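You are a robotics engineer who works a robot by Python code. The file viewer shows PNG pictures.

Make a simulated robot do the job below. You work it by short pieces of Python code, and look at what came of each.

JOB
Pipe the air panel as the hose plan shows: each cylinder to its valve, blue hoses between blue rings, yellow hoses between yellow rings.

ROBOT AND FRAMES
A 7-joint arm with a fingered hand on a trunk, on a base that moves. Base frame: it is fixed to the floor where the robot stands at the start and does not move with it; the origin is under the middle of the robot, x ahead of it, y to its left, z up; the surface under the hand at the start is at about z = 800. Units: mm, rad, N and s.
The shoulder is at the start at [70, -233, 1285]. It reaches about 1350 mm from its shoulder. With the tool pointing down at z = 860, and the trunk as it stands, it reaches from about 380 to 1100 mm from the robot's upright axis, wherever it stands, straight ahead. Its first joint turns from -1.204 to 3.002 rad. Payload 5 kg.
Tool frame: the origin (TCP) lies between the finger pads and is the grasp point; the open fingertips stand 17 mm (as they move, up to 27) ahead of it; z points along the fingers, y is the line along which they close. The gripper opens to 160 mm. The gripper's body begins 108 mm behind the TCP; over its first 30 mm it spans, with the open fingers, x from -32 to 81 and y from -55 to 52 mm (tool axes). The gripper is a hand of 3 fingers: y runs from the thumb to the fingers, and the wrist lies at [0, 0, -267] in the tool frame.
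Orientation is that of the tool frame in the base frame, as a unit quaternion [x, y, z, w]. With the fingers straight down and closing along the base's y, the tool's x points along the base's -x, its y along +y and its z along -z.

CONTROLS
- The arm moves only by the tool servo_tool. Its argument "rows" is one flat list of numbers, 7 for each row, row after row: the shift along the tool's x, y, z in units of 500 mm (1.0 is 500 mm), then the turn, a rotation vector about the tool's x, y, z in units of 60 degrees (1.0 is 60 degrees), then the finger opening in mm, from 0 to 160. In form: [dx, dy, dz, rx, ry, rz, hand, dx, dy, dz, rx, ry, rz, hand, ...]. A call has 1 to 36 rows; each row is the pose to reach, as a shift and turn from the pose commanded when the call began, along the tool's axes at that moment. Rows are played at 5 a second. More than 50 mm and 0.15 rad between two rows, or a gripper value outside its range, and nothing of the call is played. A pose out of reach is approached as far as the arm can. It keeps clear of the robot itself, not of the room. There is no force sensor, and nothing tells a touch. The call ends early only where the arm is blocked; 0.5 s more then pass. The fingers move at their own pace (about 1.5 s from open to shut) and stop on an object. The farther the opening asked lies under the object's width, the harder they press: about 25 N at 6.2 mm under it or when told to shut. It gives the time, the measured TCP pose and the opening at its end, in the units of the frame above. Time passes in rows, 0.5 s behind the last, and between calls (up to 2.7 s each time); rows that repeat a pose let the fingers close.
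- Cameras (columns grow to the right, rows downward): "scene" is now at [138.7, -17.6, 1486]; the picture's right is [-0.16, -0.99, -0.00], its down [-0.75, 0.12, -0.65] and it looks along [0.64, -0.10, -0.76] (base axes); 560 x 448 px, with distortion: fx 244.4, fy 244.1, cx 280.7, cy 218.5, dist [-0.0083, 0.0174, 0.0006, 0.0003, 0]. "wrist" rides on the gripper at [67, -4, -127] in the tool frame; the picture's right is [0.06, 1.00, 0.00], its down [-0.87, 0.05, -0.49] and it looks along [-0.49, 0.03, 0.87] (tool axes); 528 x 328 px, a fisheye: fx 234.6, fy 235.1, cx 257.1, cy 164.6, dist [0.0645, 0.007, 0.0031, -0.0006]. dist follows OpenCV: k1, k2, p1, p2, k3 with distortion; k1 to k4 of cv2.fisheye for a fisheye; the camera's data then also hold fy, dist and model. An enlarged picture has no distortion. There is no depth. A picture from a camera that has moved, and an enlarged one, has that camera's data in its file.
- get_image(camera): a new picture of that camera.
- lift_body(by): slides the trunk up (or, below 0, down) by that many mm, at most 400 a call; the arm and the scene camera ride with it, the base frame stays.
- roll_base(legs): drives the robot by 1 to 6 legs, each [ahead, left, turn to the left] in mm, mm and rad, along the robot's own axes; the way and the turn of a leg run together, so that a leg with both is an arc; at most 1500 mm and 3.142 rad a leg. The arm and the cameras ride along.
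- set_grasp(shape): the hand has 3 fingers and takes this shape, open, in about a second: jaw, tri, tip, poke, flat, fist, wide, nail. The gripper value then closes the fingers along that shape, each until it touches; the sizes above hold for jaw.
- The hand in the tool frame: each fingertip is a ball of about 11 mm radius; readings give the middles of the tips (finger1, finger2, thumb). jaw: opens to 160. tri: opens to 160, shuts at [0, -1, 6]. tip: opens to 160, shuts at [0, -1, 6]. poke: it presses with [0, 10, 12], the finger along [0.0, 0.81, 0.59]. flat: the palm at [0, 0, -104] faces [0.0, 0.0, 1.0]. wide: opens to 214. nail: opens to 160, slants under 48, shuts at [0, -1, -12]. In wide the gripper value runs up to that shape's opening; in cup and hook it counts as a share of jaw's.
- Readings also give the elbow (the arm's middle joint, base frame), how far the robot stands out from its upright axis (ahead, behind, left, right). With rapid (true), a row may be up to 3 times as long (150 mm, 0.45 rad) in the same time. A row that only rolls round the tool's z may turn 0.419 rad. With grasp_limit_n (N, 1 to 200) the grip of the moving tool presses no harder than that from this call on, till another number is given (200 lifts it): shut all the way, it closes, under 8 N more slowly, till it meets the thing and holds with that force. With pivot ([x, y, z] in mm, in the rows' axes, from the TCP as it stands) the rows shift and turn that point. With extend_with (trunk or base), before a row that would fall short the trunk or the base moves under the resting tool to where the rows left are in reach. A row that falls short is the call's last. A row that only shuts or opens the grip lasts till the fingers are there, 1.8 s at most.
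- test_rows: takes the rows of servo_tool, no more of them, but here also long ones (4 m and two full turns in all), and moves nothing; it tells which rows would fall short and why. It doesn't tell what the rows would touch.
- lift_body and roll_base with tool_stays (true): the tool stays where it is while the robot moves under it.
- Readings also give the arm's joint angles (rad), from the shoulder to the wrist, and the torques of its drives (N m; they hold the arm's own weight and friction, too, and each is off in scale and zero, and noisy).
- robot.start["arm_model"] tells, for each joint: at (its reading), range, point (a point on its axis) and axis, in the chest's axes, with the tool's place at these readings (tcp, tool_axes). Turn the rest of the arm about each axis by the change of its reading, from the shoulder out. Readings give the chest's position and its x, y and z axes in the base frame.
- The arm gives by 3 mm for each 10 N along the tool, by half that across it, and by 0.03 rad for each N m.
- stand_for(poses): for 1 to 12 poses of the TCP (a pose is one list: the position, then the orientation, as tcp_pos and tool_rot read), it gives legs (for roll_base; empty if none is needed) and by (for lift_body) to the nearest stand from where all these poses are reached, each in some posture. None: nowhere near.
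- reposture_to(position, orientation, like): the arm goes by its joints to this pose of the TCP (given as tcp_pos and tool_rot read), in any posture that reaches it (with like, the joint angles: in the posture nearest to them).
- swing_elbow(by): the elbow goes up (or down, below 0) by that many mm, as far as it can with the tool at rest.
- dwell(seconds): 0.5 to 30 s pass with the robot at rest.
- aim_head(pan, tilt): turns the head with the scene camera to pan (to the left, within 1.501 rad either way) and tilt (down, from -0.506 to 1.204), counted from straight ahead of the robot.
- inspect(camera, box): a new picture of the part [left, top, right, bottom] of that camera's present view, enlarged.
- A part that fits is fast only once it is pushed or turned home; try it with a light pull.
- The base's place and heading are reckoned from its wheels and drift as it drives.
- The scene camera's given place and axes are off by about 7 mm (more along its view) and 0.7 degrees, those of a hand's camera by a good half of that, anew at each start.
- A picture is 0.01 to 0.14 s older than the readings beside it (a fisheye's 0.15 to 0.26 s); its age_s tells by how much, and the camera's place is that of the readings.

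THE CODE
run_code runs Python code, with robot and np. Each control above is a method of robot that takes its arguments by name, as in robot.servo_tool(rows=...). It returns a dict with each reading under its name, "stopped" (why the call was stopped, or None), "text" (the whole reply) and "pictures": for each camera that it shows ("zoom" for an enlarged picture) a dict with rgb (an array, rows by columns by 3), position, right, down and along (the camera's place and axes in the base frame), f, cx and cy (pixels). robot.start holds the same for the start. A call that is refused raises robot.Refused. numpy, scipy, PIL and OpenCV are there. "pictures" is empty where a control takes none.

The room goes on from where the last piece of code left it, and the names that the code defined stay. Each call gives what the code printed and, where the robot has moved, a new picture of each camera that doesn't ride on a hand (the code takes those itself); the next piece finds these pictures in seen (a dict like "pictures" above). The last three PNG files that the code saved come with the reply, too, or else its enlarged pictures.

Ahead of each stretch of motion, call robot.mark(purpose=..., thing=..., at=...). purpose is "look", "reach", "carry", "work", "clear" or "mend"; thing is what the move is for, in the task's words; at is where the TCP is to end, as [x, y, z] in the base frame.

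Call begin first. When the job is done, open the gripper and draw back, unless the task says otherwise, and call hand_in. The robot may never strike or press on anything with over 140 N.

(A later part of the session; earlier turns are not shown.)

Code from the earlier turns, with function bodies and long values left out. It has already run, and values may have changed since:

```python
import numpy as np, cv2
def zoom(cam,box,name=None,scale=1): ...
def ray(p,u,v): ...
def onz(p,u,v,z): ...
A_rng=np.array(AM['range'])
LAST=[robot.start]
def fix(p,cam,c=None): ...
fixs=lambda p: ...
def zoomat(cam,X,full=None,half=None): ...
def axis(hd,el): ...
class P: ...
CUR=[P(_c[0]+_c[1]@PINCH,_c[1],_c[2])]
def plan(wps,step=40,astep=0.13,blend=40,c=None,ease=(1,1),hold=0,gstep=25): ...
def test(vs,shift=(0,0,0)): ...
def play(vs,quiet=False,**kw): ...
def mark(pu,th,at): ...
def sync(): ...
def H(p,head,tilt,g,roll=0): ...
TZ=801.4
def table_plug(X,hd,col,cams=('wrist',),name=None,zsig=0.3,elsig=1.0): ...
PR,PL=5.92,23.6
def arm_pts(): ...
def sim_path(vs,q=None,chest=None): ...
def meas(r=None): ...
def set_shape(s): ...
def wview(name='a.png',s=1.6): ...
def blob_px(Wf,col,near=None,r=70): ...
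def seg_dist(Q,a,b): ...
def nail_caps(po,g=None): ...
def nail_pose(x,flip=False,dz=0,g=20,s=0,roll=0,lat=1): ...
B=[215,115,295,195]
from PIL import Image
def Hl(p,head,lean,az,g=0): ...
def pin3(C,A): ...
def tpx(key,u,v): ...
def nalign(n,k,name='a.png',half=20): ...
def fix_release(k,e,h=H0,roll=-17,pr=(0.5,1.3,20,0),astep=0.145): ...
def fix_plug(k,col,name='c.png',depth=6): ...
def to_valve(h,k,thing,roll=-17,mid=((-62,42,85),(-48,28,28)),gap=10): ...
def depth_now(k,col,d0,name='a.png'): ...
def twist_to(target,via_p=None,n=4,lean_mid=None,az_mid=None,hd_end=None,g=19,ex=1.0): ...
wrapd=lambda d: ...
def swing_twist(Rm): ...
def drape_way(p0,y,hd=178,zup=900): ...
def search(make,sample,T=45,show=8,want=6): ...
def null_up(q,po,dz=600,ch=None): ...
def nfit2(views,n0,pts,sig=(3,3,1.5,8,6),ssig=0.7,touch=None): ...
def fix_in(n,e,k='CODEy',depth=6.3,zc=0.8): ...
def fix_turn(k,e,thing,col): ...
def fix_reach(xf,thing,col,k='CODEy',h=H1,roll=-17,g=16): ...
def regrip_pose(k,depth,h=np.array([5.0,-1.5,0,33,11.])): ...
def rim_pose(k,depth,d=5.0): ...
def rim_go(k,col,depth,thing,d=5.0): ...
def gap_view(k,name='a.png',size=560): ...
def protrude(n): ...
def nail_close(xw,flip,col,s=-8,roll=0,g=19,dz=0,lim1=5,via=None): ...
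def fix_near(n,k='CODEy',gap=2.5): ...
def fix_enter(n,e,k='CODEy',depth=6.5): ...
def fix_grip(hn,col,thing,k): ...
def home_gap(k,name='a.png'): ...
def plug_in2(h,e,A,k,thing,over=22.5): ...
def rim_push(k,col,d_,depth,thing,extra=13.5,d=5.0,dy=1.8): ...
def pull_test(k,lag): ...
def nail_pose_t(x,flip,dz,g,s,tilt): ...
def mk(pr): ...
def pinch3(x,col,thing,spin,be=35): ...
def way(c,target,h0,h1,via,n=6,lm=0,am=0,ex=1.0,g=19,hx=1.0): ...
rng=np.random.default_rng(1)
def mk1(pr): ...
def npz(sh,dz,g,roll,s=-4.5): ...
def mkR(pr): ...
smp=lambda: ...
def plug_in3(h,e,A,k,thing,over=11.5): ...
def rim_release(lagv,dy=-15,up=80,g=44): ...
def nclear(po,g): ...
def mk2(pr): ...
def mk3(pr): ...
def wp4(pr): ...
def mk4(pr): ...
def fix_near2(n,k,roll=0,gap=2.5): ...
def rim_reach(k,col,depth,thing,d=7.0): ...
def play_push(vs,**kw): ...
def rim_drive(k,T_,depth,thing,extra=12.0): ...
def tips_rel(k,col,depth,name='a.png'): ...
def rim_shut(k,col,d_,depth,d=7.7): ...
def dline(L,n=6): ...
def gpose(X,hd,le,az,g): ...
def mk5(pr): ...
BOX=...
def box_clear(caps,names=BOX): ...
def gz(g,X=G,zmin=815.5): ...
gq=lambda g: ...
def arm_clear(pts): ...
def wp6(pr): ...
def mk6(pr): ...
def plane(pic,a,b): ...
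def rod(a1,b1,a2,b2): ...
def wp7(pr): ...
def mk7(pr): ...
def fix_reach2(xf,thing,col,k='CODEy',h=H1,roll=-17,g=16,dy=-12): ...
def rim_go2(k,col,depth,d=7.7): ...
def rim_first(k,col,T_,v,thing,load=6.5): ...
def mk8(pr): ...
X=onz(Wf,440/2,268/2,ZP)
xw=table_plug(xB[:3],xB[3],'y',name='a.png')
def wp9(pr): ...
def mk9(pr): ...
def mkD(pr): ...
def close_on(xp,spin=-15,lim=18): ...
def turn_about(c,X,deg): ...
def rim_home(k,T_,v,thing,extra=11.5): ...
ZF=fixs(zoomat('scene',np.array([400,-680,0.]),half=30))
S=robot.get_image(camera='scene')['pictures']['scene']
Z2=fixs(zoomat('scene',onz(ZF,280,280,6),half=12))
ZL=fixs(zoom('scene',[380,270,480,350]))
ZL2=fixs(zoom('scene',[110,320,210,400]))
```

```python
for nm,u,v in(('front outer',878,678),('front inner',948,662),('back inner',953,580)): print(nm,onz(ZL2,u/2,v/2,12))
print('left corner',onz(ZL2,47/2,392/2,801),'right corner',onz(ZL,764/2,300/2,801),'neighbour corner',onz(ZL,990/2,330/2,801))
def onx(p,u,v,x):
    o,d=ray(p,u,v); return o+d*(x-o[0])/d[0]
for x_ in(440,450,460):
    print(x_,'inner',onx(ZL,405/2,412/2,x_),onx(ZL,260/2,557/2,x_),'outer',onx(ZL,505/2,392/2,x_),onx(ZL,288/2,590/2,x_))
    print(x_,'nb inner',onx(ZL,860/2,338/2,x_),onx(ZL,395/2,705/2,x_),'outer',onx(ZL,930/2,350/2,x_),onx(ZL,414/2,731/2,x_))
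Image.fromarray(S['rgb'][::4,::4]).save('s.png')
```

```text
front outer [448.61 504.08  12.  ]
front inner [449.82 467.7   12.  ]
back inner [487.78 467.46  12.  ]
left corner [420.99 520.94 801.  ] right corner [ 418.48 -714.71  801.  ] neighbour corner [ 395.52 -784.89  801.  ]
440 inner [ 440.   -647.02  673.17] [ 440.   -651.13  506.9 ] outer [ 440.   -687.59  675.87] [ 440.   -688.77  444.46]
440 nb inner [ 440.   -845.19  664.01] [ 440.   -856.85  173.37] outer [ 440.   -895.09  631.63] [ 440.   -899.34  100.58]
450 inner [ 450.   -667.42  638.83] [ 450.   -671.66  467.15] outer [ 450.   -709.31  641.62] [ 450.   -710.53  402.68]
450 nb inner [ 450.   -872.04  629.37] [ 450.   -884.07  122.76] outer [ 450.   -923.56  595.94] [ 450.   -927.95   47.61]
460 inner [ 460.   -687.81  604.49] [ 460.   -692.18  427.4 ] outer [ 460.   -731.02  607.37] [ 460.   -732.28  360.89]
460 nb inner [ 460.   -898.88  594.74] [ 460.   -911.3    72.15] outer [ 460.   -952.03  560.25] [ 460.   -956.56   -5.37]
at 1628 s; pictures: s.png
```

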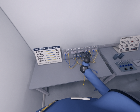

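```python
print(CUR[0].p,swing_twist(CUR[0].R),CUR[0].R[:,1])
OBST=(([415,-715,765],[1000,540,802]),([440,-702,700],[1000,530,802]),([447,467,0],[489,507,800]),([445,-702,0],[488,-660,800]),([393,-2000,765],[1000,-783,802]),([420,-900,0],[490,-800,800]))
def arm_clear(pts):
    best=1e9
    for a,b,r in((pts[1],pts[3],65),(pts[3],pts[4],60),(pts[4],pts[6],50)):
        q=a+(b-a)*np.linspace(0,1,16)[:,None]
        for lo,hi in OBST:
            best=min(best,(np.linalg.norm(np.maximum(0,np.maximum(np.array(lo)-q,q-np.array(hi))),axis=1)-r).min())
    return best
def hand_clear(v):
    C=nail_caps(v,min(v.g,40))+[(v.p+v.R@np.array(a,float),v.p+v.R@np.array(b,float),r) for a,b,r in(([0,-25,-125],[0,25,-125],36),([0,0,-125],[60,0,-130],26),([0,0,-150],[0,0,-267],50))]
    best=1e9
    for a,b,r in C:
        q=a+(b-a)*np.linspace(0,1,6)[:,None]
        for lo,hi in OBST: best=min(best,(np.linalg.norm(np.maximum(0,np.maximum(np.array(lo)-q,q-np.array(hi))),axis=1)-r).min())
    return best
xL=np.array([370.8,-643.8,6,105.5,0]); hov=nail_pose(xL,True,dz=45-TZ,g=19,s=8); top=hov.mv([-35,10,460]); print(hov.p,swing_twist(hov.R),hand_clear(hov),hand_clear(top))
def mk(pr):
    l1,a1,h1,l2,a2,h2,x3,y3,l3,a3,h3=pr
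    W=[Hl([580,-410,1060],h1,l1,a1,19),Hl([370,-540,980],h2,l2,a2,19),Hl([x3,y3,780],h3,l3,a3,19),top]
    return [plan(W,c=P(CUR[0].p,CUR[0].R,160),astep=0.14)+[hov.mv([-20,5,430]),hov.mv([0,0,400]),hov.mv([0,0,355])]]
ok=search(mk,lambda:np.array([rng.uniform(25,50),rng.uniform(-40,0),rng.uniform(-15,5),rng.uniform(10,30),rng.uniform(-70,-10),rng.uniform(-45,-15),rng.uniform(250,310),rng.uniform(-690,-600),rng.uniform(0,10),rng.uniform(-180,180),rng.uniform(-70,-45)]),T=40,want=6)
for pr in ok:
    vs=mk(pr)[0]; sp=sim_path(vs); print(np.round(pr),'hand %.0f arm %.0f, lowered %.0f'%(min(hand_clear(v) for v in vs),min(arm_clear(s[1]) for s in sp),min(arm_clear(sp[-1][1]-[0,0,z]) for z in(0,100,200,300,400))),sp[-1][0],sp[-1][1][3])
Image.fromarray(S['rgb'][::4,::4]).save('s.png')
```

```text
[ 715.29 -332.22 1052.11] (np.float64(-31.24138942515549), np.float64(61.448276946961556), np.float64(-20.5139208590513)) [-0.43 -0.89 -0.16]
[ 367.7  -636.36   44.5 ] (np.float64(-74.50000000000003), np.float64(0.0), 0.0) 25.244238526104674 32.30153746183464
(99, (99, ''), [30], array([  30.94,   -7.88,   -4.71,   21.71,  -15.54,  -24.74,  257.  , -627.5 ,    2.9 ,  104.4 ,  -55.94]))
(99, (99, ''), [30], array([  27.09,  -21.25,  -14.31,   29.11,  -67.23,  -38.76,  260.97, -612.49,    9.08,   81.38,  -48.66]))
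(99, (99, ''), [30], array([  31.51,   -4.18,  -12.98,   16.19,  -18.45,  -24.27,  306.01, -613.62,    2.11,  -29.35,  -45.28]))
(99, (99, ''), [30], array([  37.61,  -21.89,   -7.95,   14.67,  -64.34,  -24.02,  250.95, -623.99,    7.54,  110.18,  -53.96]))
(99, (99, ''), [31], array([  25.52,  -21.6 ,   -1.33,   25.05,  -60.44,  -44.78,  264.96, -661.72,    1.87, -100.63,  -53.45]))
(99, (99, ''), [31], array([  45.13,  -21.5 ,    1.47,   19.34,  -25.65,  -25.13,  273.8 , -681.8 ,    2.33,  -21.4 ,  -58.13]))
(8, (8, 'joint 5, 7 at its end '), [30], array([  45.52,   -7.23,    3.86,   29.38,  -50.34,  -23.75,  280.5 , -601.91,    5.91,  -35.99,  -69.16]))
(7, (7, 'the arm would meet the'), [30], array([  48.11,  -23.36,    2.85,   14.85,  -34.58,  -37.34,  302.95, -669.86,    5.46,  167.91,  -51.75]))
23 tried
[  31.   -8.   -5.   22.  -16.  -25.  257. -628.    3.  104.  -56.] hand 21 arm 31, lowered 31 [-0.02  0.13  0.78  0.91 -0.19 -0.99  2.25] [  85.31 -335.34  979.95]
[  27.  -21.  -14.   29.  -67.  -39.  261. -612.    9.   81.  -49.] hand 21 arm -58, lowered -45 [ 0.51  0.05  1.86  0.84  0.64 -0.63  0.56] [ 331.88 -300.52 1041.01]
[  32.   -4.  -13.   16.  -18.  -24.  306. -614.    2.  -29.  -45.] hand 21 arm 31, lowered 31 [-0.04  0.16  0.72  0.91 -0.26 -0.97  2.37] [  75.07 -350.41  982.64]
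[  38.  -22.   -8.   15.  -64.  -24.  251. -624.    8.  110.  -54.] hand 21 arm -54, lowered -39 [ 0.45  0.03  1.72  0.85  0.61 -0.71  0.71] [ 307.73 -287.25 1027.26]
[  26.  -22.   -1.   25.  -60.  -45.  265. -662.    2. -101.  -53.] hand 21 arm -51, lowered -34 [ 0.42  0.01  1.64  0.85  0.59 -0.75  0.8 ] [ 292.7  -281.07 1019.8 ]
[  45.  -22.    1.   19.  -26.  -25.  274. -682.    2.  -21.  -58.] hand 21 arm -54, lowered -39 [ 0.45  0.03  1.72  0.85  0.61 -0.7   0.71] [ 307.83 -287.29 1027.31]
at 1628 s; pictures: scene, s.png
```

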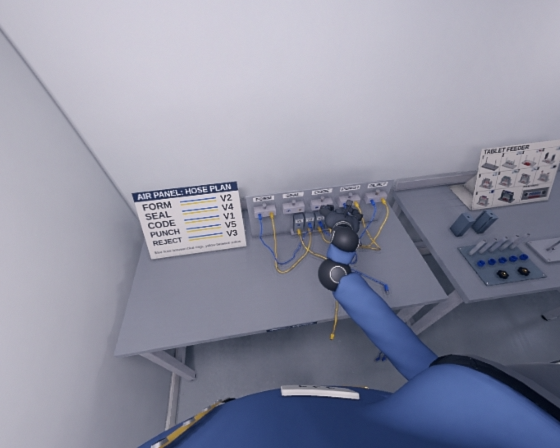

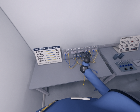

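```python
top=hov.mv([-100,10,460])
def mk(pr):
    l1,a1,h1,l2,a2,h2,x3,y3,l3,a3,h3=pr
    W=[Hl([580,-410,1075],h1,l1,a1,19),Hl([360,-540,990],h2,l2,a2,19),Hl([x3,y3,780],h3,l3,a3,19),top]
    return [plan(W,c=P(CUR[0].p,CUR[0].R,160),astep=0.14)+[hov.mv([-70,5,420]),hov.mv([0,0,400]),hov.mv([0,0,355])]]
for pr in([40,-15,-22,18,-20,-35,257,-625,3,0,-56],[31,-8,-15,20,-16,-30,257,-628,3,104,-56],[38,-22,-20,15,-64,-35,251,-624,5,110,-54]):
    vs=mk(pr)[0]; sp=sim_path(vs[:-3]); print(test(vs)[:120],'hand %.0f arm %.0f, lowered %.0f'%(min(hand_clear(v) for v in vs[:-3]),min(arm_clear(s[1]) for s in sp),min(arm_clear(sp[-1][1]-[0,0,z]) for z in(0,100,200,300,400))),sp[-1][0]); print(np.round(sp[-1][1]))
print(np.round(arm_pts()))
Image.fromarray(S['rgb'][::4,::4]).save('s.png')
```

```text
would fall short: row 23 (row 23: the arm would meet the robot's body; short by 29.0 mm and 0.035 rad; another posture o hand 90 arm 43, lowered 43 [ 0.28 -0.17  1.5   1.34  0.69 -1.1   0.74]
[[  67. -148. 1534.]
 [  67. -236. 1534.]
 [ 114. -208. 1374.]
 [ 228. -180.  997.]
 [ 312. -555.  814.]
 [ 268. -626.  771.]
 [ 268. -626.  716.]]
would fall short: row 24 (row 24: the arm would meet the robot's body; short by 20.0 mm and 0.017 rad; another posture o hand 88 arm 70, lowered 70 [ 0.14 -0.17  1.31  1.36  0.49 -1.19  1.1 ]
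[[  67. -148. 1534.]
 [  67. -236. 1534.]
 [  90. -207. 1369.]
 [ 154. -175.  981.]
 [ 285. -540.  807.]
 [ 268. -626.  771.]
 [ 268. -626.  716.]]
would fall short: row 5, 6, 7, 8, 9, 10, 11, 12, 13, 14, 15, 16, 17, 18, 19, 20, 21, 22, 23, 24, 25, 26, 27, 28, 29, 30, hand 93 arm 31, lowered 31 [ 0.42 -0.14  1.7   1.33  0.79 -0.99  0.47]
[[  67. -148. 1534.]
 [  67. -236. 1534.]
 [ 136. -213. 1381.]
 [ 293. -197. 1019.]
 [ 326. -573.  823.]
 [ 268. -626.  771.]
 [ 268. -626.  716.]]
[[  72. -149. 1530.]
 [  72. -237. 1530.]
 [  67. -301. 1374.]
 [  90. -435. 1003.]
 [ 424. -206. 1133.]
 [ 495. -250. 1178.]
 [ 541. -267. 1152.]]
at 1628 s; pictures: scene, s.png
```

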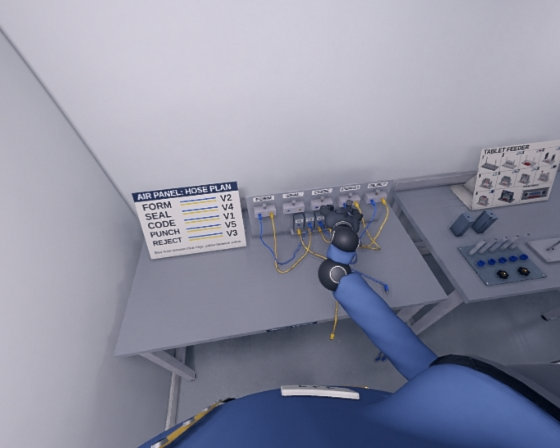

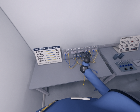

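```python
top=hov.mv([-70,0,560])
def mk(pr):
    l1,a1,h1,l2,a2,h2,x3,y3,l3,a3,h3=pr
    W=[Hl([580,-410,1075],h1,l1,a1,19),Hl([370,-560,990],h2,l2,a2,19),Hl([x3,y3,800],h3,l3,a3,19),top]
    return [plan(W,c=P(CUR[0].p,CUR[0].R,160),astep=0.14)+[hov.mv([-50,0,470]),hov.mv([0,0,400]),hov.mv([0,0,355])]]
ok=search(mk,lambda:np.array([rng.uniform(25,45),rng.uniform(-25,5),rng.uniform(-25,0),rng.uniform(10,25),rng.uniform(-40,0),rng.uniform(-40,-15),rng.uniform(270,310),rng.uniform(-690,-620),rng.uniform(0,6),rng.uniform(-180,180),rng.uniform(-65,-45)]),T=40,want=6)
for pr in ok:
    vs=mk(pr)[0]; sp=sim_path(vs); print(np.round(pr),'hand %.0f arm %.0f, lowered %.0f'%(min(hand_clear(v) for v in vs[:-3]),min(arm_clear(s[1]) for s in sp[:-3]),min(arm_clear(sp[-1][1]-[0,0,z]) for z in(200,300,400))),sp[-1][0],sp[-1][1][3])
Image.fromarray(S['rgb'][::4,::4]).save('s.png')
```

```text
(99, (99, ''), [28], array([  29.3 ,  -17.17,  -16.9 ,   18.22,  -36.42,  -29.83,  297.28, -631.45,    3.1 ,  161.99,  -50.29]))
(99, (99, ''), [28], array([  36.  ,  -11.99,  -24.42,   13.65,  -33.88,  -35.54,  309.46, -649.38,    4.67,  -41.28,  -61.38]))
(99, (99, ''), [28], array([  32.16,  -18.66,   -8.64,   19.61,  -38.12,  -24.95,  307.69, -672.75,    3.76,  150.  ,  -57.3 ]))
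(99, (99, ''), [28], array([  36.4 ,  -10.03,  -15.47,   22.78,  -21.27,  -19.06,  286.14, -665.4 ,    1.06, -155.67,  -53.57]))
(99, (99, ''), [28], array([  32.13,  -20.62,  -11.83,   20.77,  -14.81,  -39.52,  284.81, -642.98,    2.38,  -21.79,  -49.22]))
(99, (99, ''), [29], array([  30.05,   -9.12,  -12.96,   24.8 ,  -15.22,  -24.46,  272.1 , -685.27,    1.81,  -18.78,  -46.42]))
(13, (13, 'the arm would meet the'), [28], array([  40.8 ,  -20.95,  -12.36,   10.53,  -13.26,  -31.87,  305.19, -680.84,    0.45,  -37.63,  -61.84]))
(11, (11, 'the arm would meet the'), [28], array([  31.71,   -4.13,  -14.68,   10.15,  -17.78,  -27.21,  297.26, -688.05,    5.33,  -13.76,  -57.78]))
14 tried
[  29.  -17.  -17.   18.  -36.  -30.  297. -631.    3.  162.  -50.] hand 49 arm 51, lowered 29 [ 0.43  0.02  1.66  0.85  0.6  -0.73  0.77] [ 297.77 -282.99 1022.23]
[  36.  -12.  -24.   14.  -34.  -36.  309. -649.    5.  -41.  -61.] hand 42 arm 53, lowered 31 [ 0.36  0.    1.52  0.86  0.54 -0.81  0.94] [ 269.83 -274.27 1009.82]
[  32.  -19.   -9.   20.  -38.  -25.  308. -673.    4.  150.  -57.] hand 40 arm 51, lowered 29 [ 0.43  0.02  1.66  0.85  0.6  -0.73  0.77] [ 297.68 -282.96 1022.19]
[  36.  -10.  -15.   23.  -21.  -19.  286. -665.    1. -156.  -54.] hand 56 arm 68, lowered 31 [ 0.07  0.05  0.98  0.92  0.07 -1.    1.84] [ 130.64 -294.27  977.39]
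[  32.  -21.  -12.   21.  -15.  -40.  285. -643.    2.  -22.  -49.] hand 59 arm 51, lowered 29 [ 0.43  0.02  1.67  0.85  0.6  -0.73  0.77] [ 298.47 -283.27 1022.58]
[  30.   -9.  -13.   25.  -15.  -24.  272. -685.    2.  -19.  -46.] hand 62 arm 63, lowered 31 [ 0.31 -0.    1.41  0.88  0.48 -0.86  1.09] [ 244.11 -269.96 1000.3 ]
at 1628 s; pictures: scene, s.png
```

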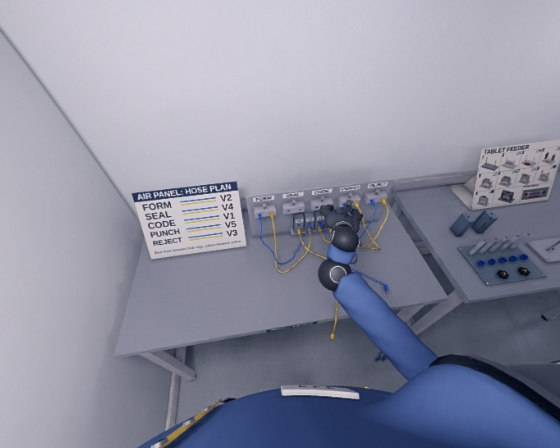

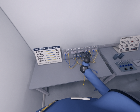

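```python
thing='blue hose for V1'
vs=mk([36.4,-10,-15.5,22.8,-21.3,-19,286,-665,1,-156,-53.6])[0]; t=test(vs); print(t); assert t.startswith('every'); vs=vs[:-3]
mark('reach',thing,hov.mv([0,0,-44])); set_shape('nail'); play(vs,grasp_limit_n=18)
pts=arm_pts(); print(np.round(pts),[round(arm_clear(pts-[0,0,z])) for z in(0,100,200,300,400)],LAST[0]['trunk travel left (down, up)'])
Wf=fix(wview('a.png',1.8),'wrist')
z=fix(zoomat('wrist',np.array([400,-700,6.]),half=45),'wrist'); Image.fromarray((255*(z['rgb']/255.)**0.7).astype(np.uint8)).resize((1056,656),Image.BICUBIC).save('b.png'); ZW=z
```

```text
every row is in reach
t 1636.9 n 25 pinch [ 298.4  -638.93  603.12] err [ 0.7  -2.58 -1.38] [ 0.07 -0.16  0.18] w 18.9 q [ 0.1  -0.15  1.12  1.55  0.89 -1.38  0.87] elb [ 138. -184.  976.] 
[[  70. -149. 1530.]
 [  70. -237. 1530.]
 [  87. -211. 1364.]
 [ 142. -185.  974.]
 [ 335. -555.  888.]
 [ 296. -639.  870.]
 [ 297. -639.  815.]] [58, 20, 46, 93, 93] [-923.0, 17.0]
at 1637 s; pictures: scene, a.png, b.png
```

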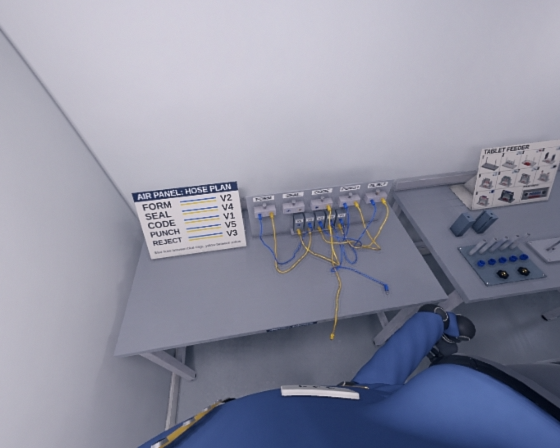

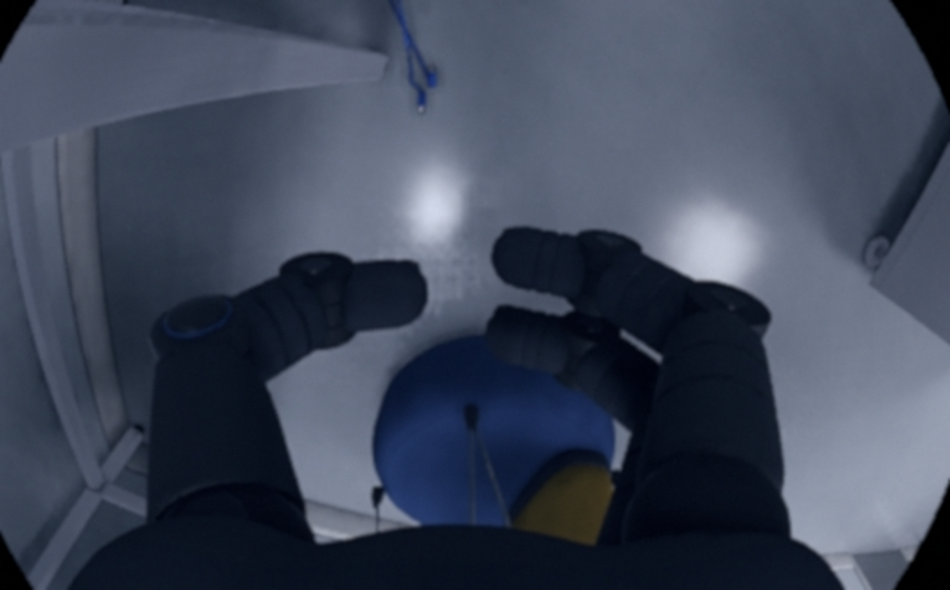

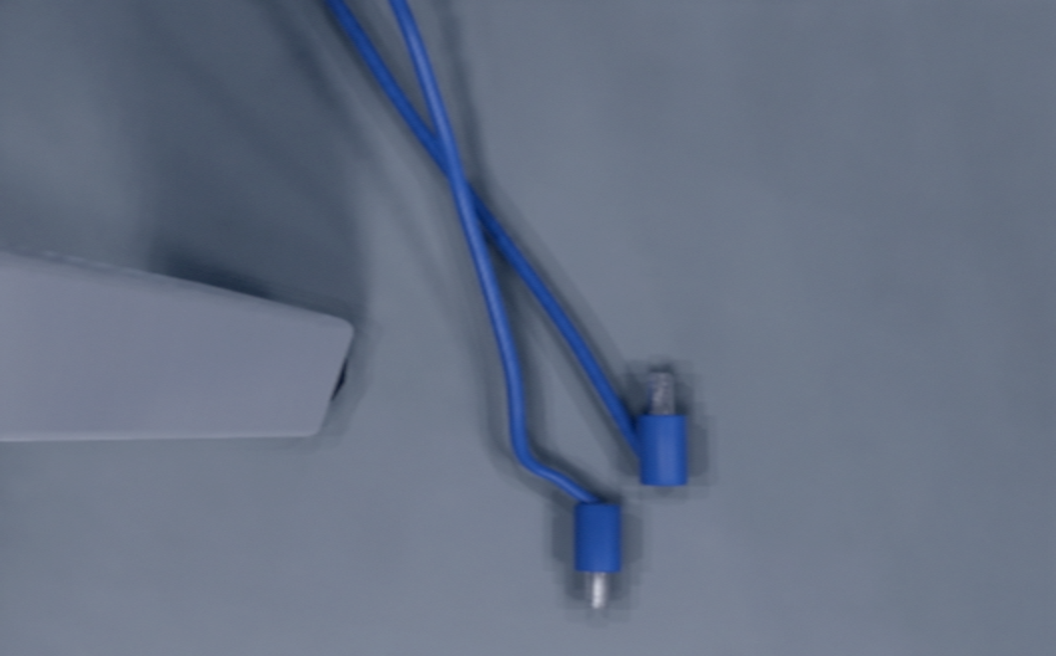

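```python
k_=ZW['rgb'].shape[1]/1056
print('L',onz(ZW,598*k_,537*k_,6),'R',onz(ZW,663*k_,450*k_,6),'leg',onz(ZW,318*k_,433*k_,12),onz(ZW,354*k_,325*k_,12))
r=robot.lift_body(by=-400); LAST[0]=r; print(r['stopped'],r['tcp_pos'],r['trunk travel left (down, up)'],r['elbow']); sync()
X=onz(ZW,598*k_,537*k_,6); xw=table_plug(X,105,'b',name='b.png'); Wf=fix(wview('a.png',1.6),'wrist')
hov=nail_pose(xw,True,dz=45-TZ,g=19,s=8)
vs=plan([hov.mv([-12,3,40]),hov],step=28,hold=1); t=test(vs+[hov.mv([0,0,-45])]); sp=sim_path(vs+[hov.mv([0,0,-45])]); print(t,[round(arm_clear(s[1])) for s in sp],[round(hand_clear(v)) for v in vs])
```

```text
L [ 393.08 -711.92    6.  ] R [ 383.68 -733.32    6.  ] leg [ 458.79 -710.23   12.  ] [ 455.85 -732.81   12.  ]
None [295.8, -639.6, 203.8] [-523.0, 417.0] [139.3, -180.6, 577.7]
Traceback (most recent call last):
  File "code566", line 4, in <module>
    X=onz(ZW,598*k_,537*k_,6); xw=table_plug(X,105,'b',name='b.png'); Wf=fix(wview('a.png',1.6),'wrist')
                                  ~~~~~~~~~~^^^^^^^^^^^^^^^^^^^^^^^^
  File "code34", line 6, in table_plug
    b=plug_blob(pics[0],np.array(X,float),col,11.5); X1=onz(pics[0],*b[0],X[2])
                                                                     ~^^^
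TypeError: 'NoneType' object is not subscriptable
at 1642 s; pictures: scene, 8806_zoom.png
```

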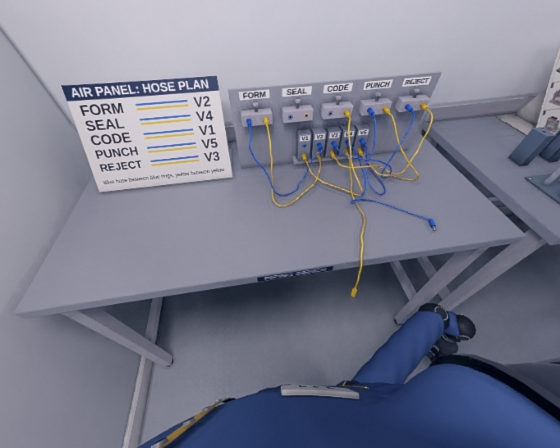

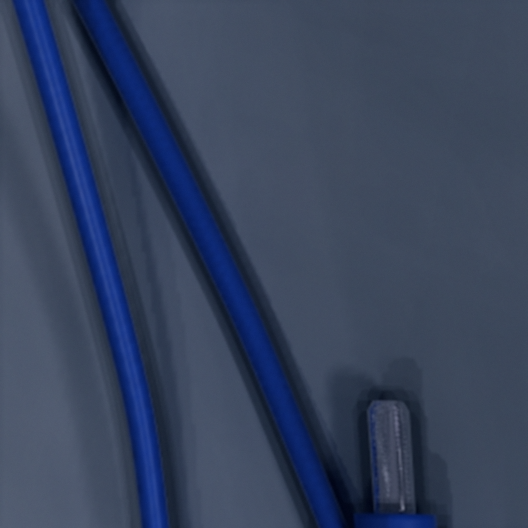

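```python
ku,kv=ZW['rgb'].shape[1]/1056,ZW['rgb'].shape[0]/656
print('L',onz(ZW,598*ku,537*kv,6),'R',onz(ZW,663*ku,450*kv,6),'leg',onz(ZW,318*ku,433*kv,12),onz(ZW,354*ku,325*kv,12))
X=onz(ZW,598*ku,537*kv,6); xw=table_plug(X,105,'b',name='b.png'); Wf=fix(wview('a.png',1.6),'wrist')
hov=nail_pose(xw,True,dz=45-TZ,g=19,s=8)
vs=plan([hov.mv([-12,3,40]),hov],step=28,hold=1); t=test(vs+[hov.mv([0,0,-45])]); sp=sim_path(vs+[hov.mv([0,0,-45])]); print(t,[round(arm_clear(s[1])) for s in sp],[round(hand_clear(v)) for v in vs])
```

```text
L [ 373.68 -645.71    6.  ] R [ 367.38 -680.07    6.  ] leg [ 446.53 -658.63   12.  ] [ 446.81 -695.84   12.  ]
plug [ 373.53 -644.09    5.97  106.23   -0.29] [49] 0.53
every row is in reach [89, 82, 73, 63, 53, 43, 35, 30, 28, 28, 28] [80, 72, 63, 54, 47, 37, 30, 25, 23, 23]
at 1642 s; pictures: scene, b.png, a.png
```

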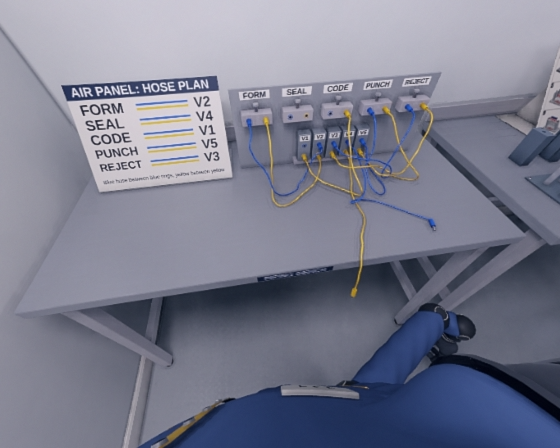

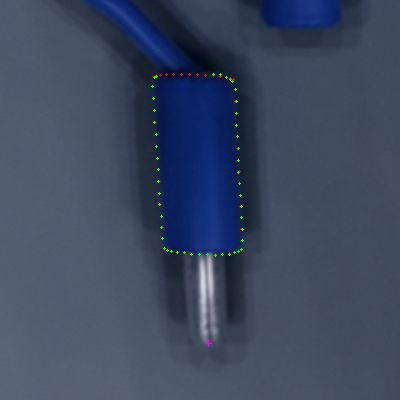

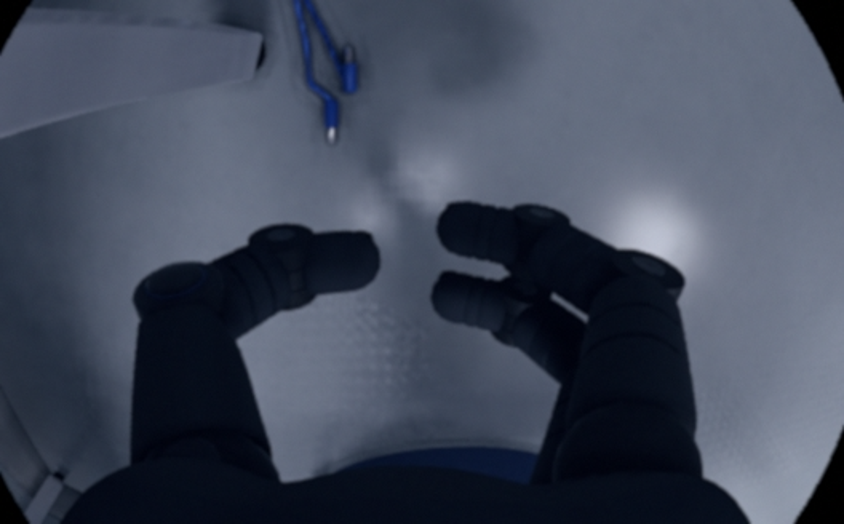

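```python
play(vs); xw=table_plug(xw[:3],xw[3],'b',name='b.png'); Wf=fix(wview('a.png',1.6),'wrist'); print(round(arm_clear(arm_pts())))
xR=table_plug(np.array([367.4,-680,6]),286,'b',name='c.png'); a=axis(xw[3],0); nl=np.array([-a[1],a[0],0]); rear=xR[:3]-axis(xR[3],0)*PL/2
print('R rear s, lat',(rear-xw[:3])@a,(rear-xw[:3])@nl)
```

```text
t 1644.5 n 10 pinch [ 370.46 -637.52   44.08] err [ 0.12 -0.83 -0.42] [-0.19  0.22  0.01] w 18.9 q [ 0.31 -0.07  1.38  1.05  0.58 -0.96  1.  ] elb [ 245. -233.  599.] 
plug [ 376.2  -645.33    5.41  106.43   -3.92] [51] 1.37
28
plug [ 369.94 -679.82    6.1   287.61   -5.58] [49] 2.46
R rear s, lat -19.51337911219757 16.008640955539455
at 1645 s; pictures: scene, b.png, a.png, c.png
```

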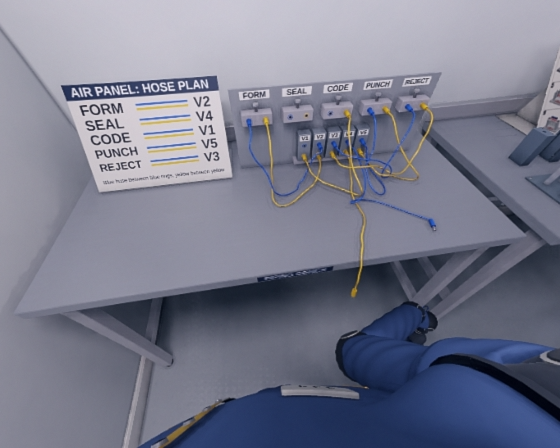

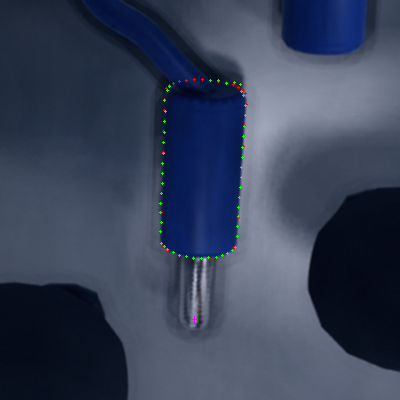

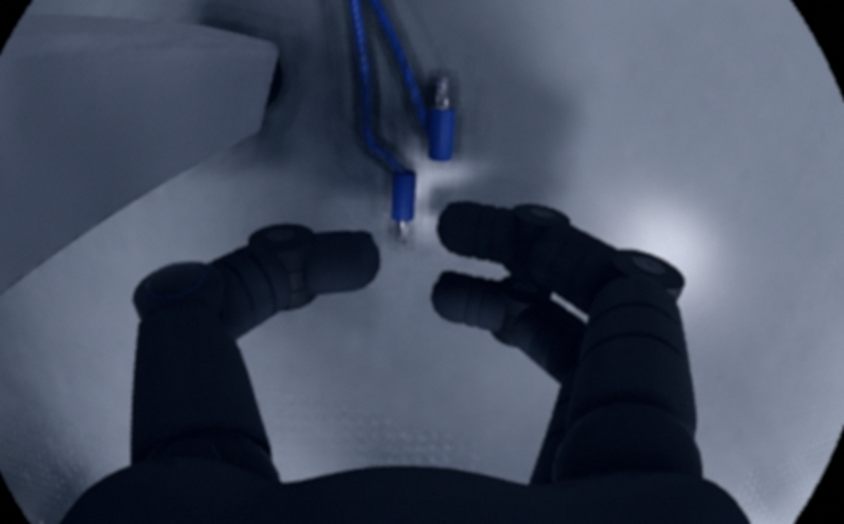

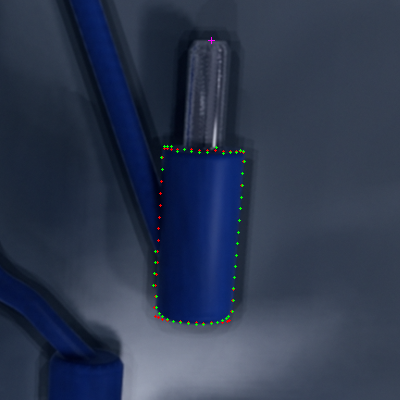

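```python
xw[2]=5.9
nail_close(xw,True,'b',s=8.5,dz=1.2-TZ,lim1=6)
wview('a.png',1.5)
```

```text
off [ 1.37 -1.03 -0.47] w 18.9
closed [[14.3, 12.3, -11.2], [-14.9, 11.5, -12.2], [-0.3, -15.1, -12.9]]
firm [[14.3, 12.3, -11.2], [-14.9, 11.5, -12.2], [-0.3, -15.1, -12.9]]
at 1649 s; pictures: scene, b.png, a.png
```

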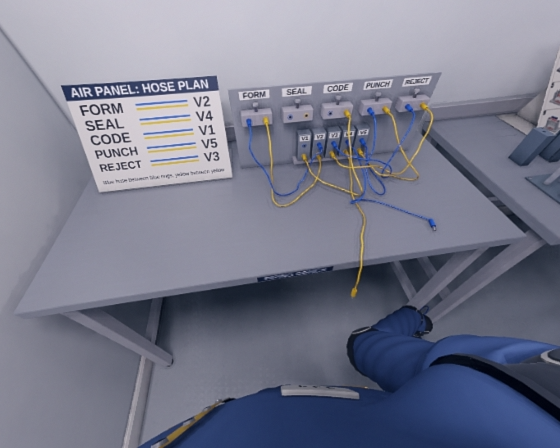

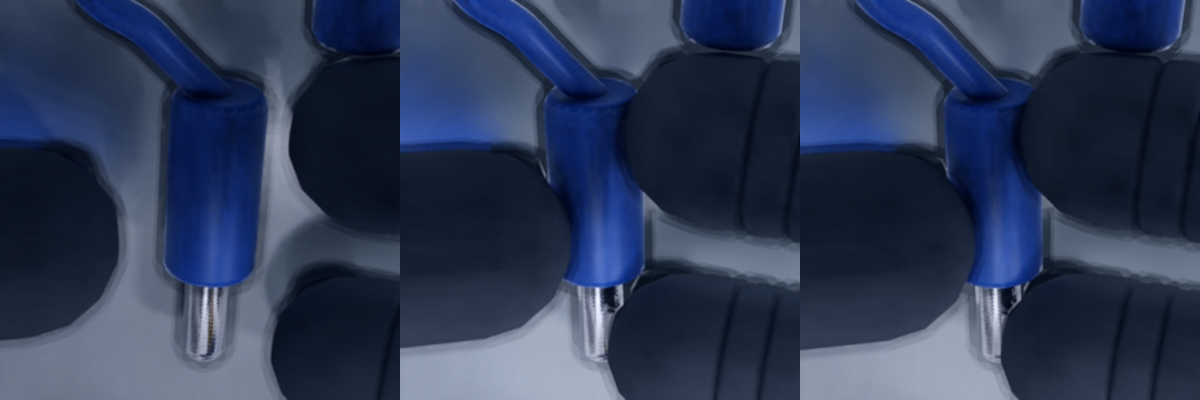

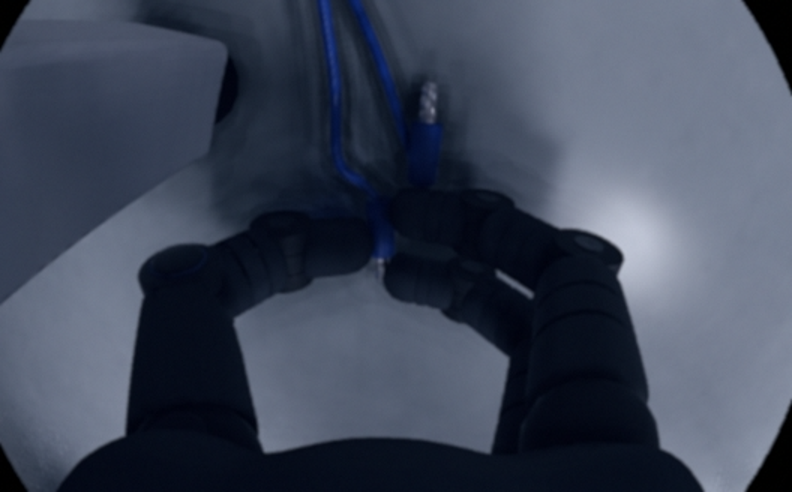

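```python
c=CUR[0]; h0_=swing_twist(c.R)[0]; W=[]; p=c.p+[0,0,1.5]
for i in range(1,9):
    hd=h0_+42*(i-0.5)/8; p=p+axis(hd+180,0)*10.5; W.append(H(p,h0_+42*i/8,0,0))
vs=[c.mv([0,0,1.5])]+plan(W,c=c.mv([0,0,1.5]),step=16,blend=4,hold=1); t=test(vs); print(t,len(vs)); assert t.startswith('every')
mark('carry',thing,vs[-1]); play(vs); print(LAST[0]['fingertips'])
wview('a.png',1.5); Image.fromarray(cv2.resize(zoom('wrist',B)['rgb'],(400,400))).save('b.png')
```

```text
every row is in reach 10
t 1651.8 n 10 pinch [ 324.55 -571.07    2.77] err [1.76 1.19 0.09] [-0.18  0.06 -0.15] w 1.8 q [ 0.11 -0.13  1.19  1.09  0.28 -0.99  0.7 ] elb [ 147. -194.  575.] 
[[14.6, 11.0, -11.0], [-15.7, 10.6, -12.2], [0.7, -14.1, -13.0]]
at 1652 s; pictures: scene, a.png, b.png
```

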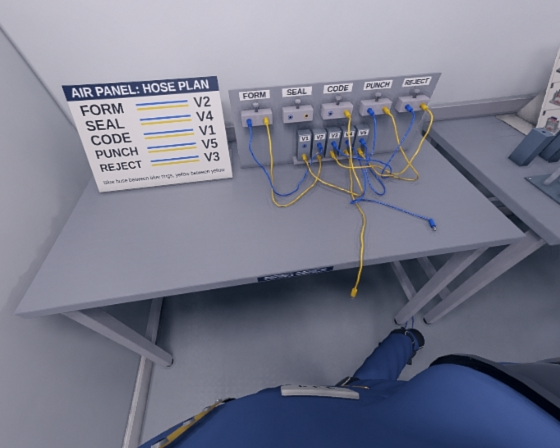

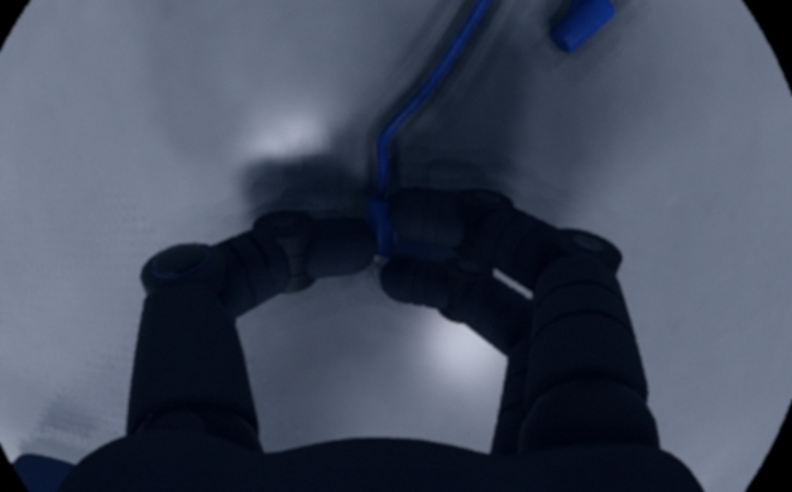

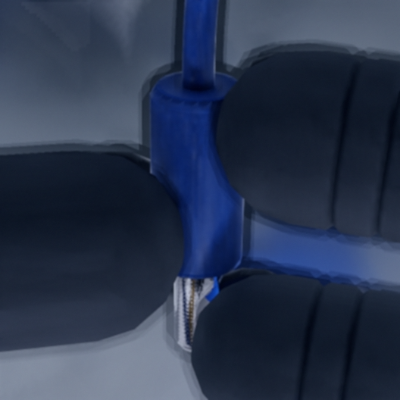

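```python
c=CUR[0]; mark('reach',thing,c.mv(c.R[:,0]*16))
play([c.mv([0,0,-1.2]),c.mv([0,0,-1.2],g=19),c.mv(c.R[:,0]*6+[0,0,1],g=19),c.mv(c.R[:,0]*13+[0,0,2],g=19),c.mv(c.R[:,0]*15+[0,0,2],g=19)])
X=c.p+c.R[:,0]*8.5; X[2]=6
xw=table_plug(X,148,'b',name='b.png'); wview('a.png',1.5); p,Rm=meas(); print(Rm.T@(xw[:3]-p),swing_twist(Rm)[0]+180)
```

```text
t 1653.9 n 5 pinch [ 336.83 -580.64    4.04] err [ 1.25 -0.53 -0.64] [-0.08  0.08 -0.16] w 18.7 q [ 0.13 -0.11  1.18  1.07  0.3  -0.99  0.7 ] elb [ 155. -204.  578.] 
plug [ 339.09 -588.98    8.18  151.36   -0.92] [44] 1.97
[ 6.31  5.91 -4.13] 148.27043337175678
at 1654 s; pictures: scene, b.png, a.png
```

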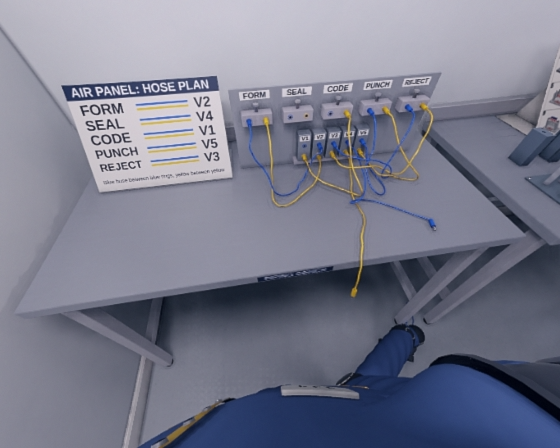

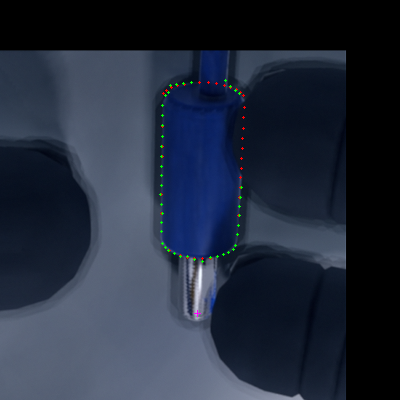

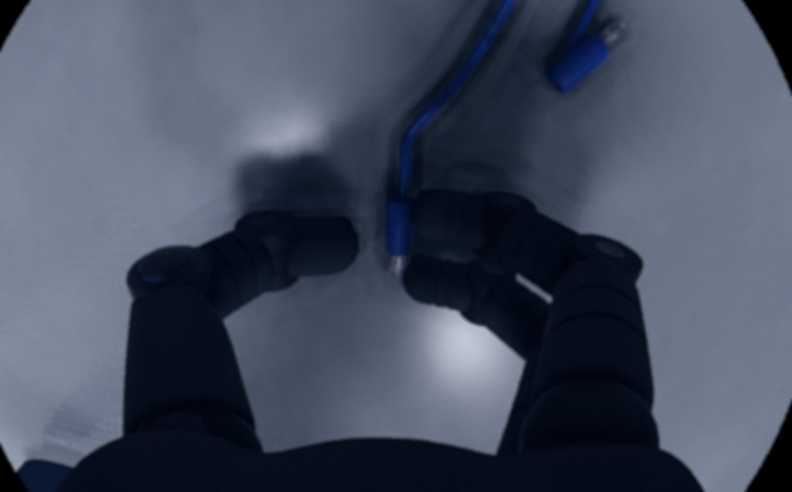

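```python
c=CUR[0]; ex,ey=c.R[:,0],c.R[:,1]
play([c.mv(ey*4+[0,0,-0.5],g=22),c.mv(ey*7+ex*3+[0,0,-0.5],g=22),c.mv(ey*7+ex*9,g=22),c.mv(ey*7+ex*13.5,g=22)])
Wf=fix(wview('a.png',1.5),'wrist'); Image.fromarray(cv2.resize(zoom('wrist',B)['rgb'],(400,400))).save('c.png')
X=xw[:3].copy(); X[2]=6
xw=table_plug(X,150,'b',name='b.png'); p,Rm=meas(); print(Rm.T@(xw[:3]-p),swing_twist(Rm)[0]+180)
```

```text
t 1655.0 n 4 pinch [ 344.27 -593.62    3.22] err [ 0.86 -0.48 -1.46] [-0.12  0.08 -0.07] w 21.1 q [ 0.14 -0.09  1.18  1.04  0.3  -0.99  0.7 ] elb [ 163. -219.  579.] 
plug [ 343.63 -601.84    6.48  149.99   -0.47] [42] 1.45
[ 3.74  7.45 -3.09] 148.35599956507025
at 1657 s; pictures: scene, a.png, c.png, b.png
```

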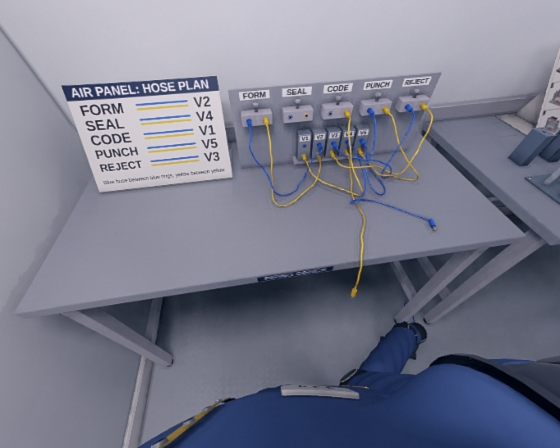

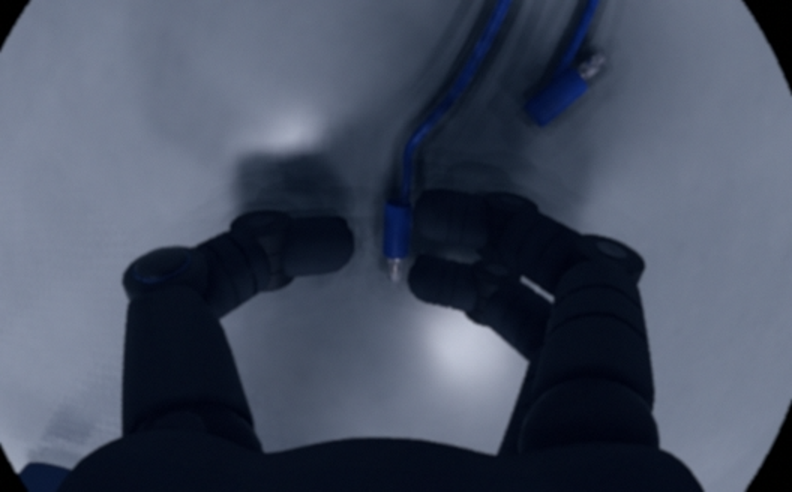

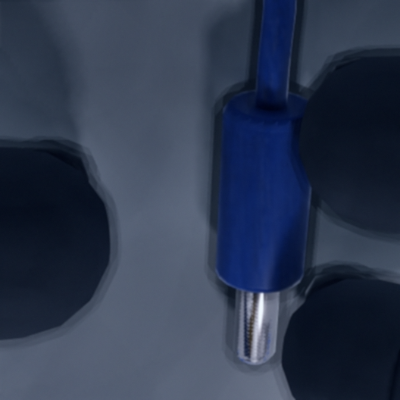

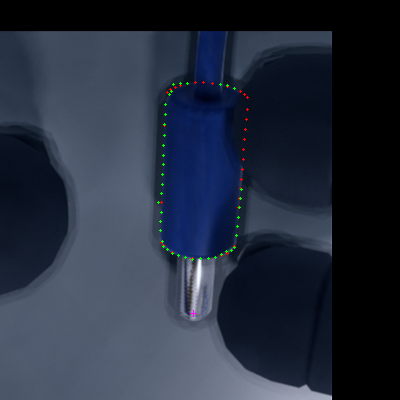

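```python
c=CUR[0]; ex,ey=c.R[:,0],c.R[:,1]
play([c.mv(ey*2+[0,0,4],g=22),c.mv(ey*5+[0,0,12],g=22),c.mv(ey*9+ex*6+[0,0,20],g=19),c.mv(ey*10+ex*9+[0,0,22],g=19)])
Wf=fix(wview('a.png',1.5),'wrist'); b=blob_px(Wf,'b',(265,140),50); print(b)
```

```text
t 1660.5 n 4 pinch [ 346.57 -606.96   26.21] err [ 0.73 -0.59 -0.47] [-0.15  0.08 -0.09] w 19.0 q [ 0.13 -0.09  1.16  1.1   0.32 -1.04  0.69] elb [ 160. -216.  578.] 
(np.int64(254), np.int64(146))
at 1661 s; pictures: scene, a.png
```

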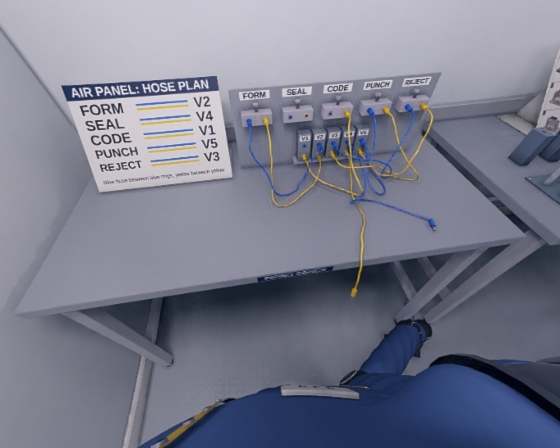

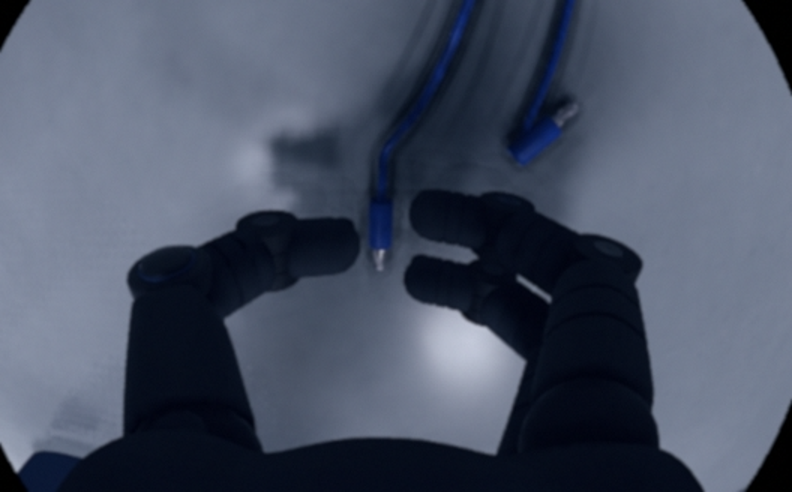

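```python
xw=table_plug(onz(Wf,254,149,6),150,'b',name='b.png'); p,Rm=meas(); print(Rm.T@(xw[:3]-p))
xR=table_plug(onz(Wf,538/1.5,141/1.5,6),286,'b',name='c.png'); a=axis(xw[3],0); nl=np.array([-a[1],a[0],0]); rear=xR[:3]-axis(xR[3],0)*PL/2
print('R rear s, lat',(rear-xw[:3])@a,(rear-xw[:3])@nl)
w0=nail_pose(xw,True,g=19,s=-7.5,dz=1.0-TZ); Q=xR[:3]+axis(xR[3],0)*np.linspace(-PL/2,PL/2,7)[:,None]
print(min((seg_dist(Q,a_,b_)-r_-PR).min() for a_,b_,r_ in nail_caps(w0,19)))
```

```text
plug [ 343.64 -603.44    7.62  150.01    0.1 ] [53] 1.66
[-4.34 -1.52 18.58]
plug [ 348.92 -685.6     9.4   286.64   -0.14] [47] 1.9
R rear s, lat -37.061563521262066 60.42593459029
5.188988347998356
at 1661 s; pictures: b.png, c.png
```

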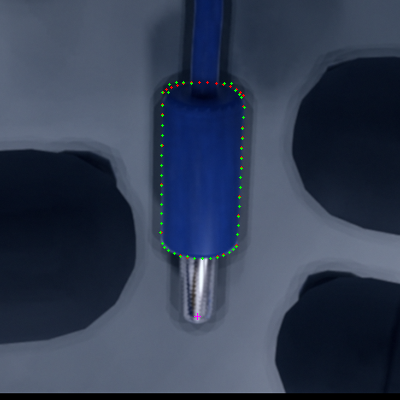

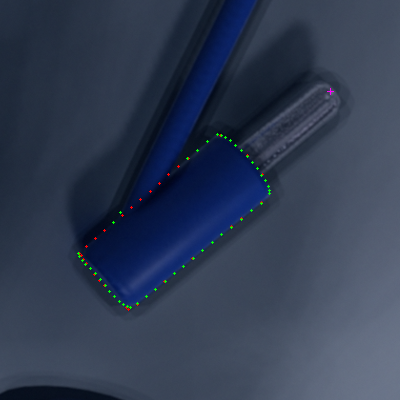

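```python
o=np.array(Wf['position']); xw[:3]=o+(xw[:3]-o)*(6.3-o[2])/(xw[2]-o[2]); print(xw)
mark('reach',thing,nail_pose(xw,True,s=-7.5,dz=1.0-TZ))
nail_close(xw,True,'b',s=-7.2,dz=1.0-TZ,lim1=6); wview('a.png',1.5)
```

```text
[ 343.09 -603.12    6.3   150.01    0.1 ]
off [ 0.39  0.8  -0.64] w 19.0
closed [[15.3, 8.5, -11.2], [-15.0, 13.7, -12.0], [0.1, -18.9, -12.5]]
firm [[15.4, 6.2, -11.8], [-14.8, 11.4, -11.8], [0.2, -14.8, -13.8]]
at 1664 s; pictures: scene, b.png, a.png
```

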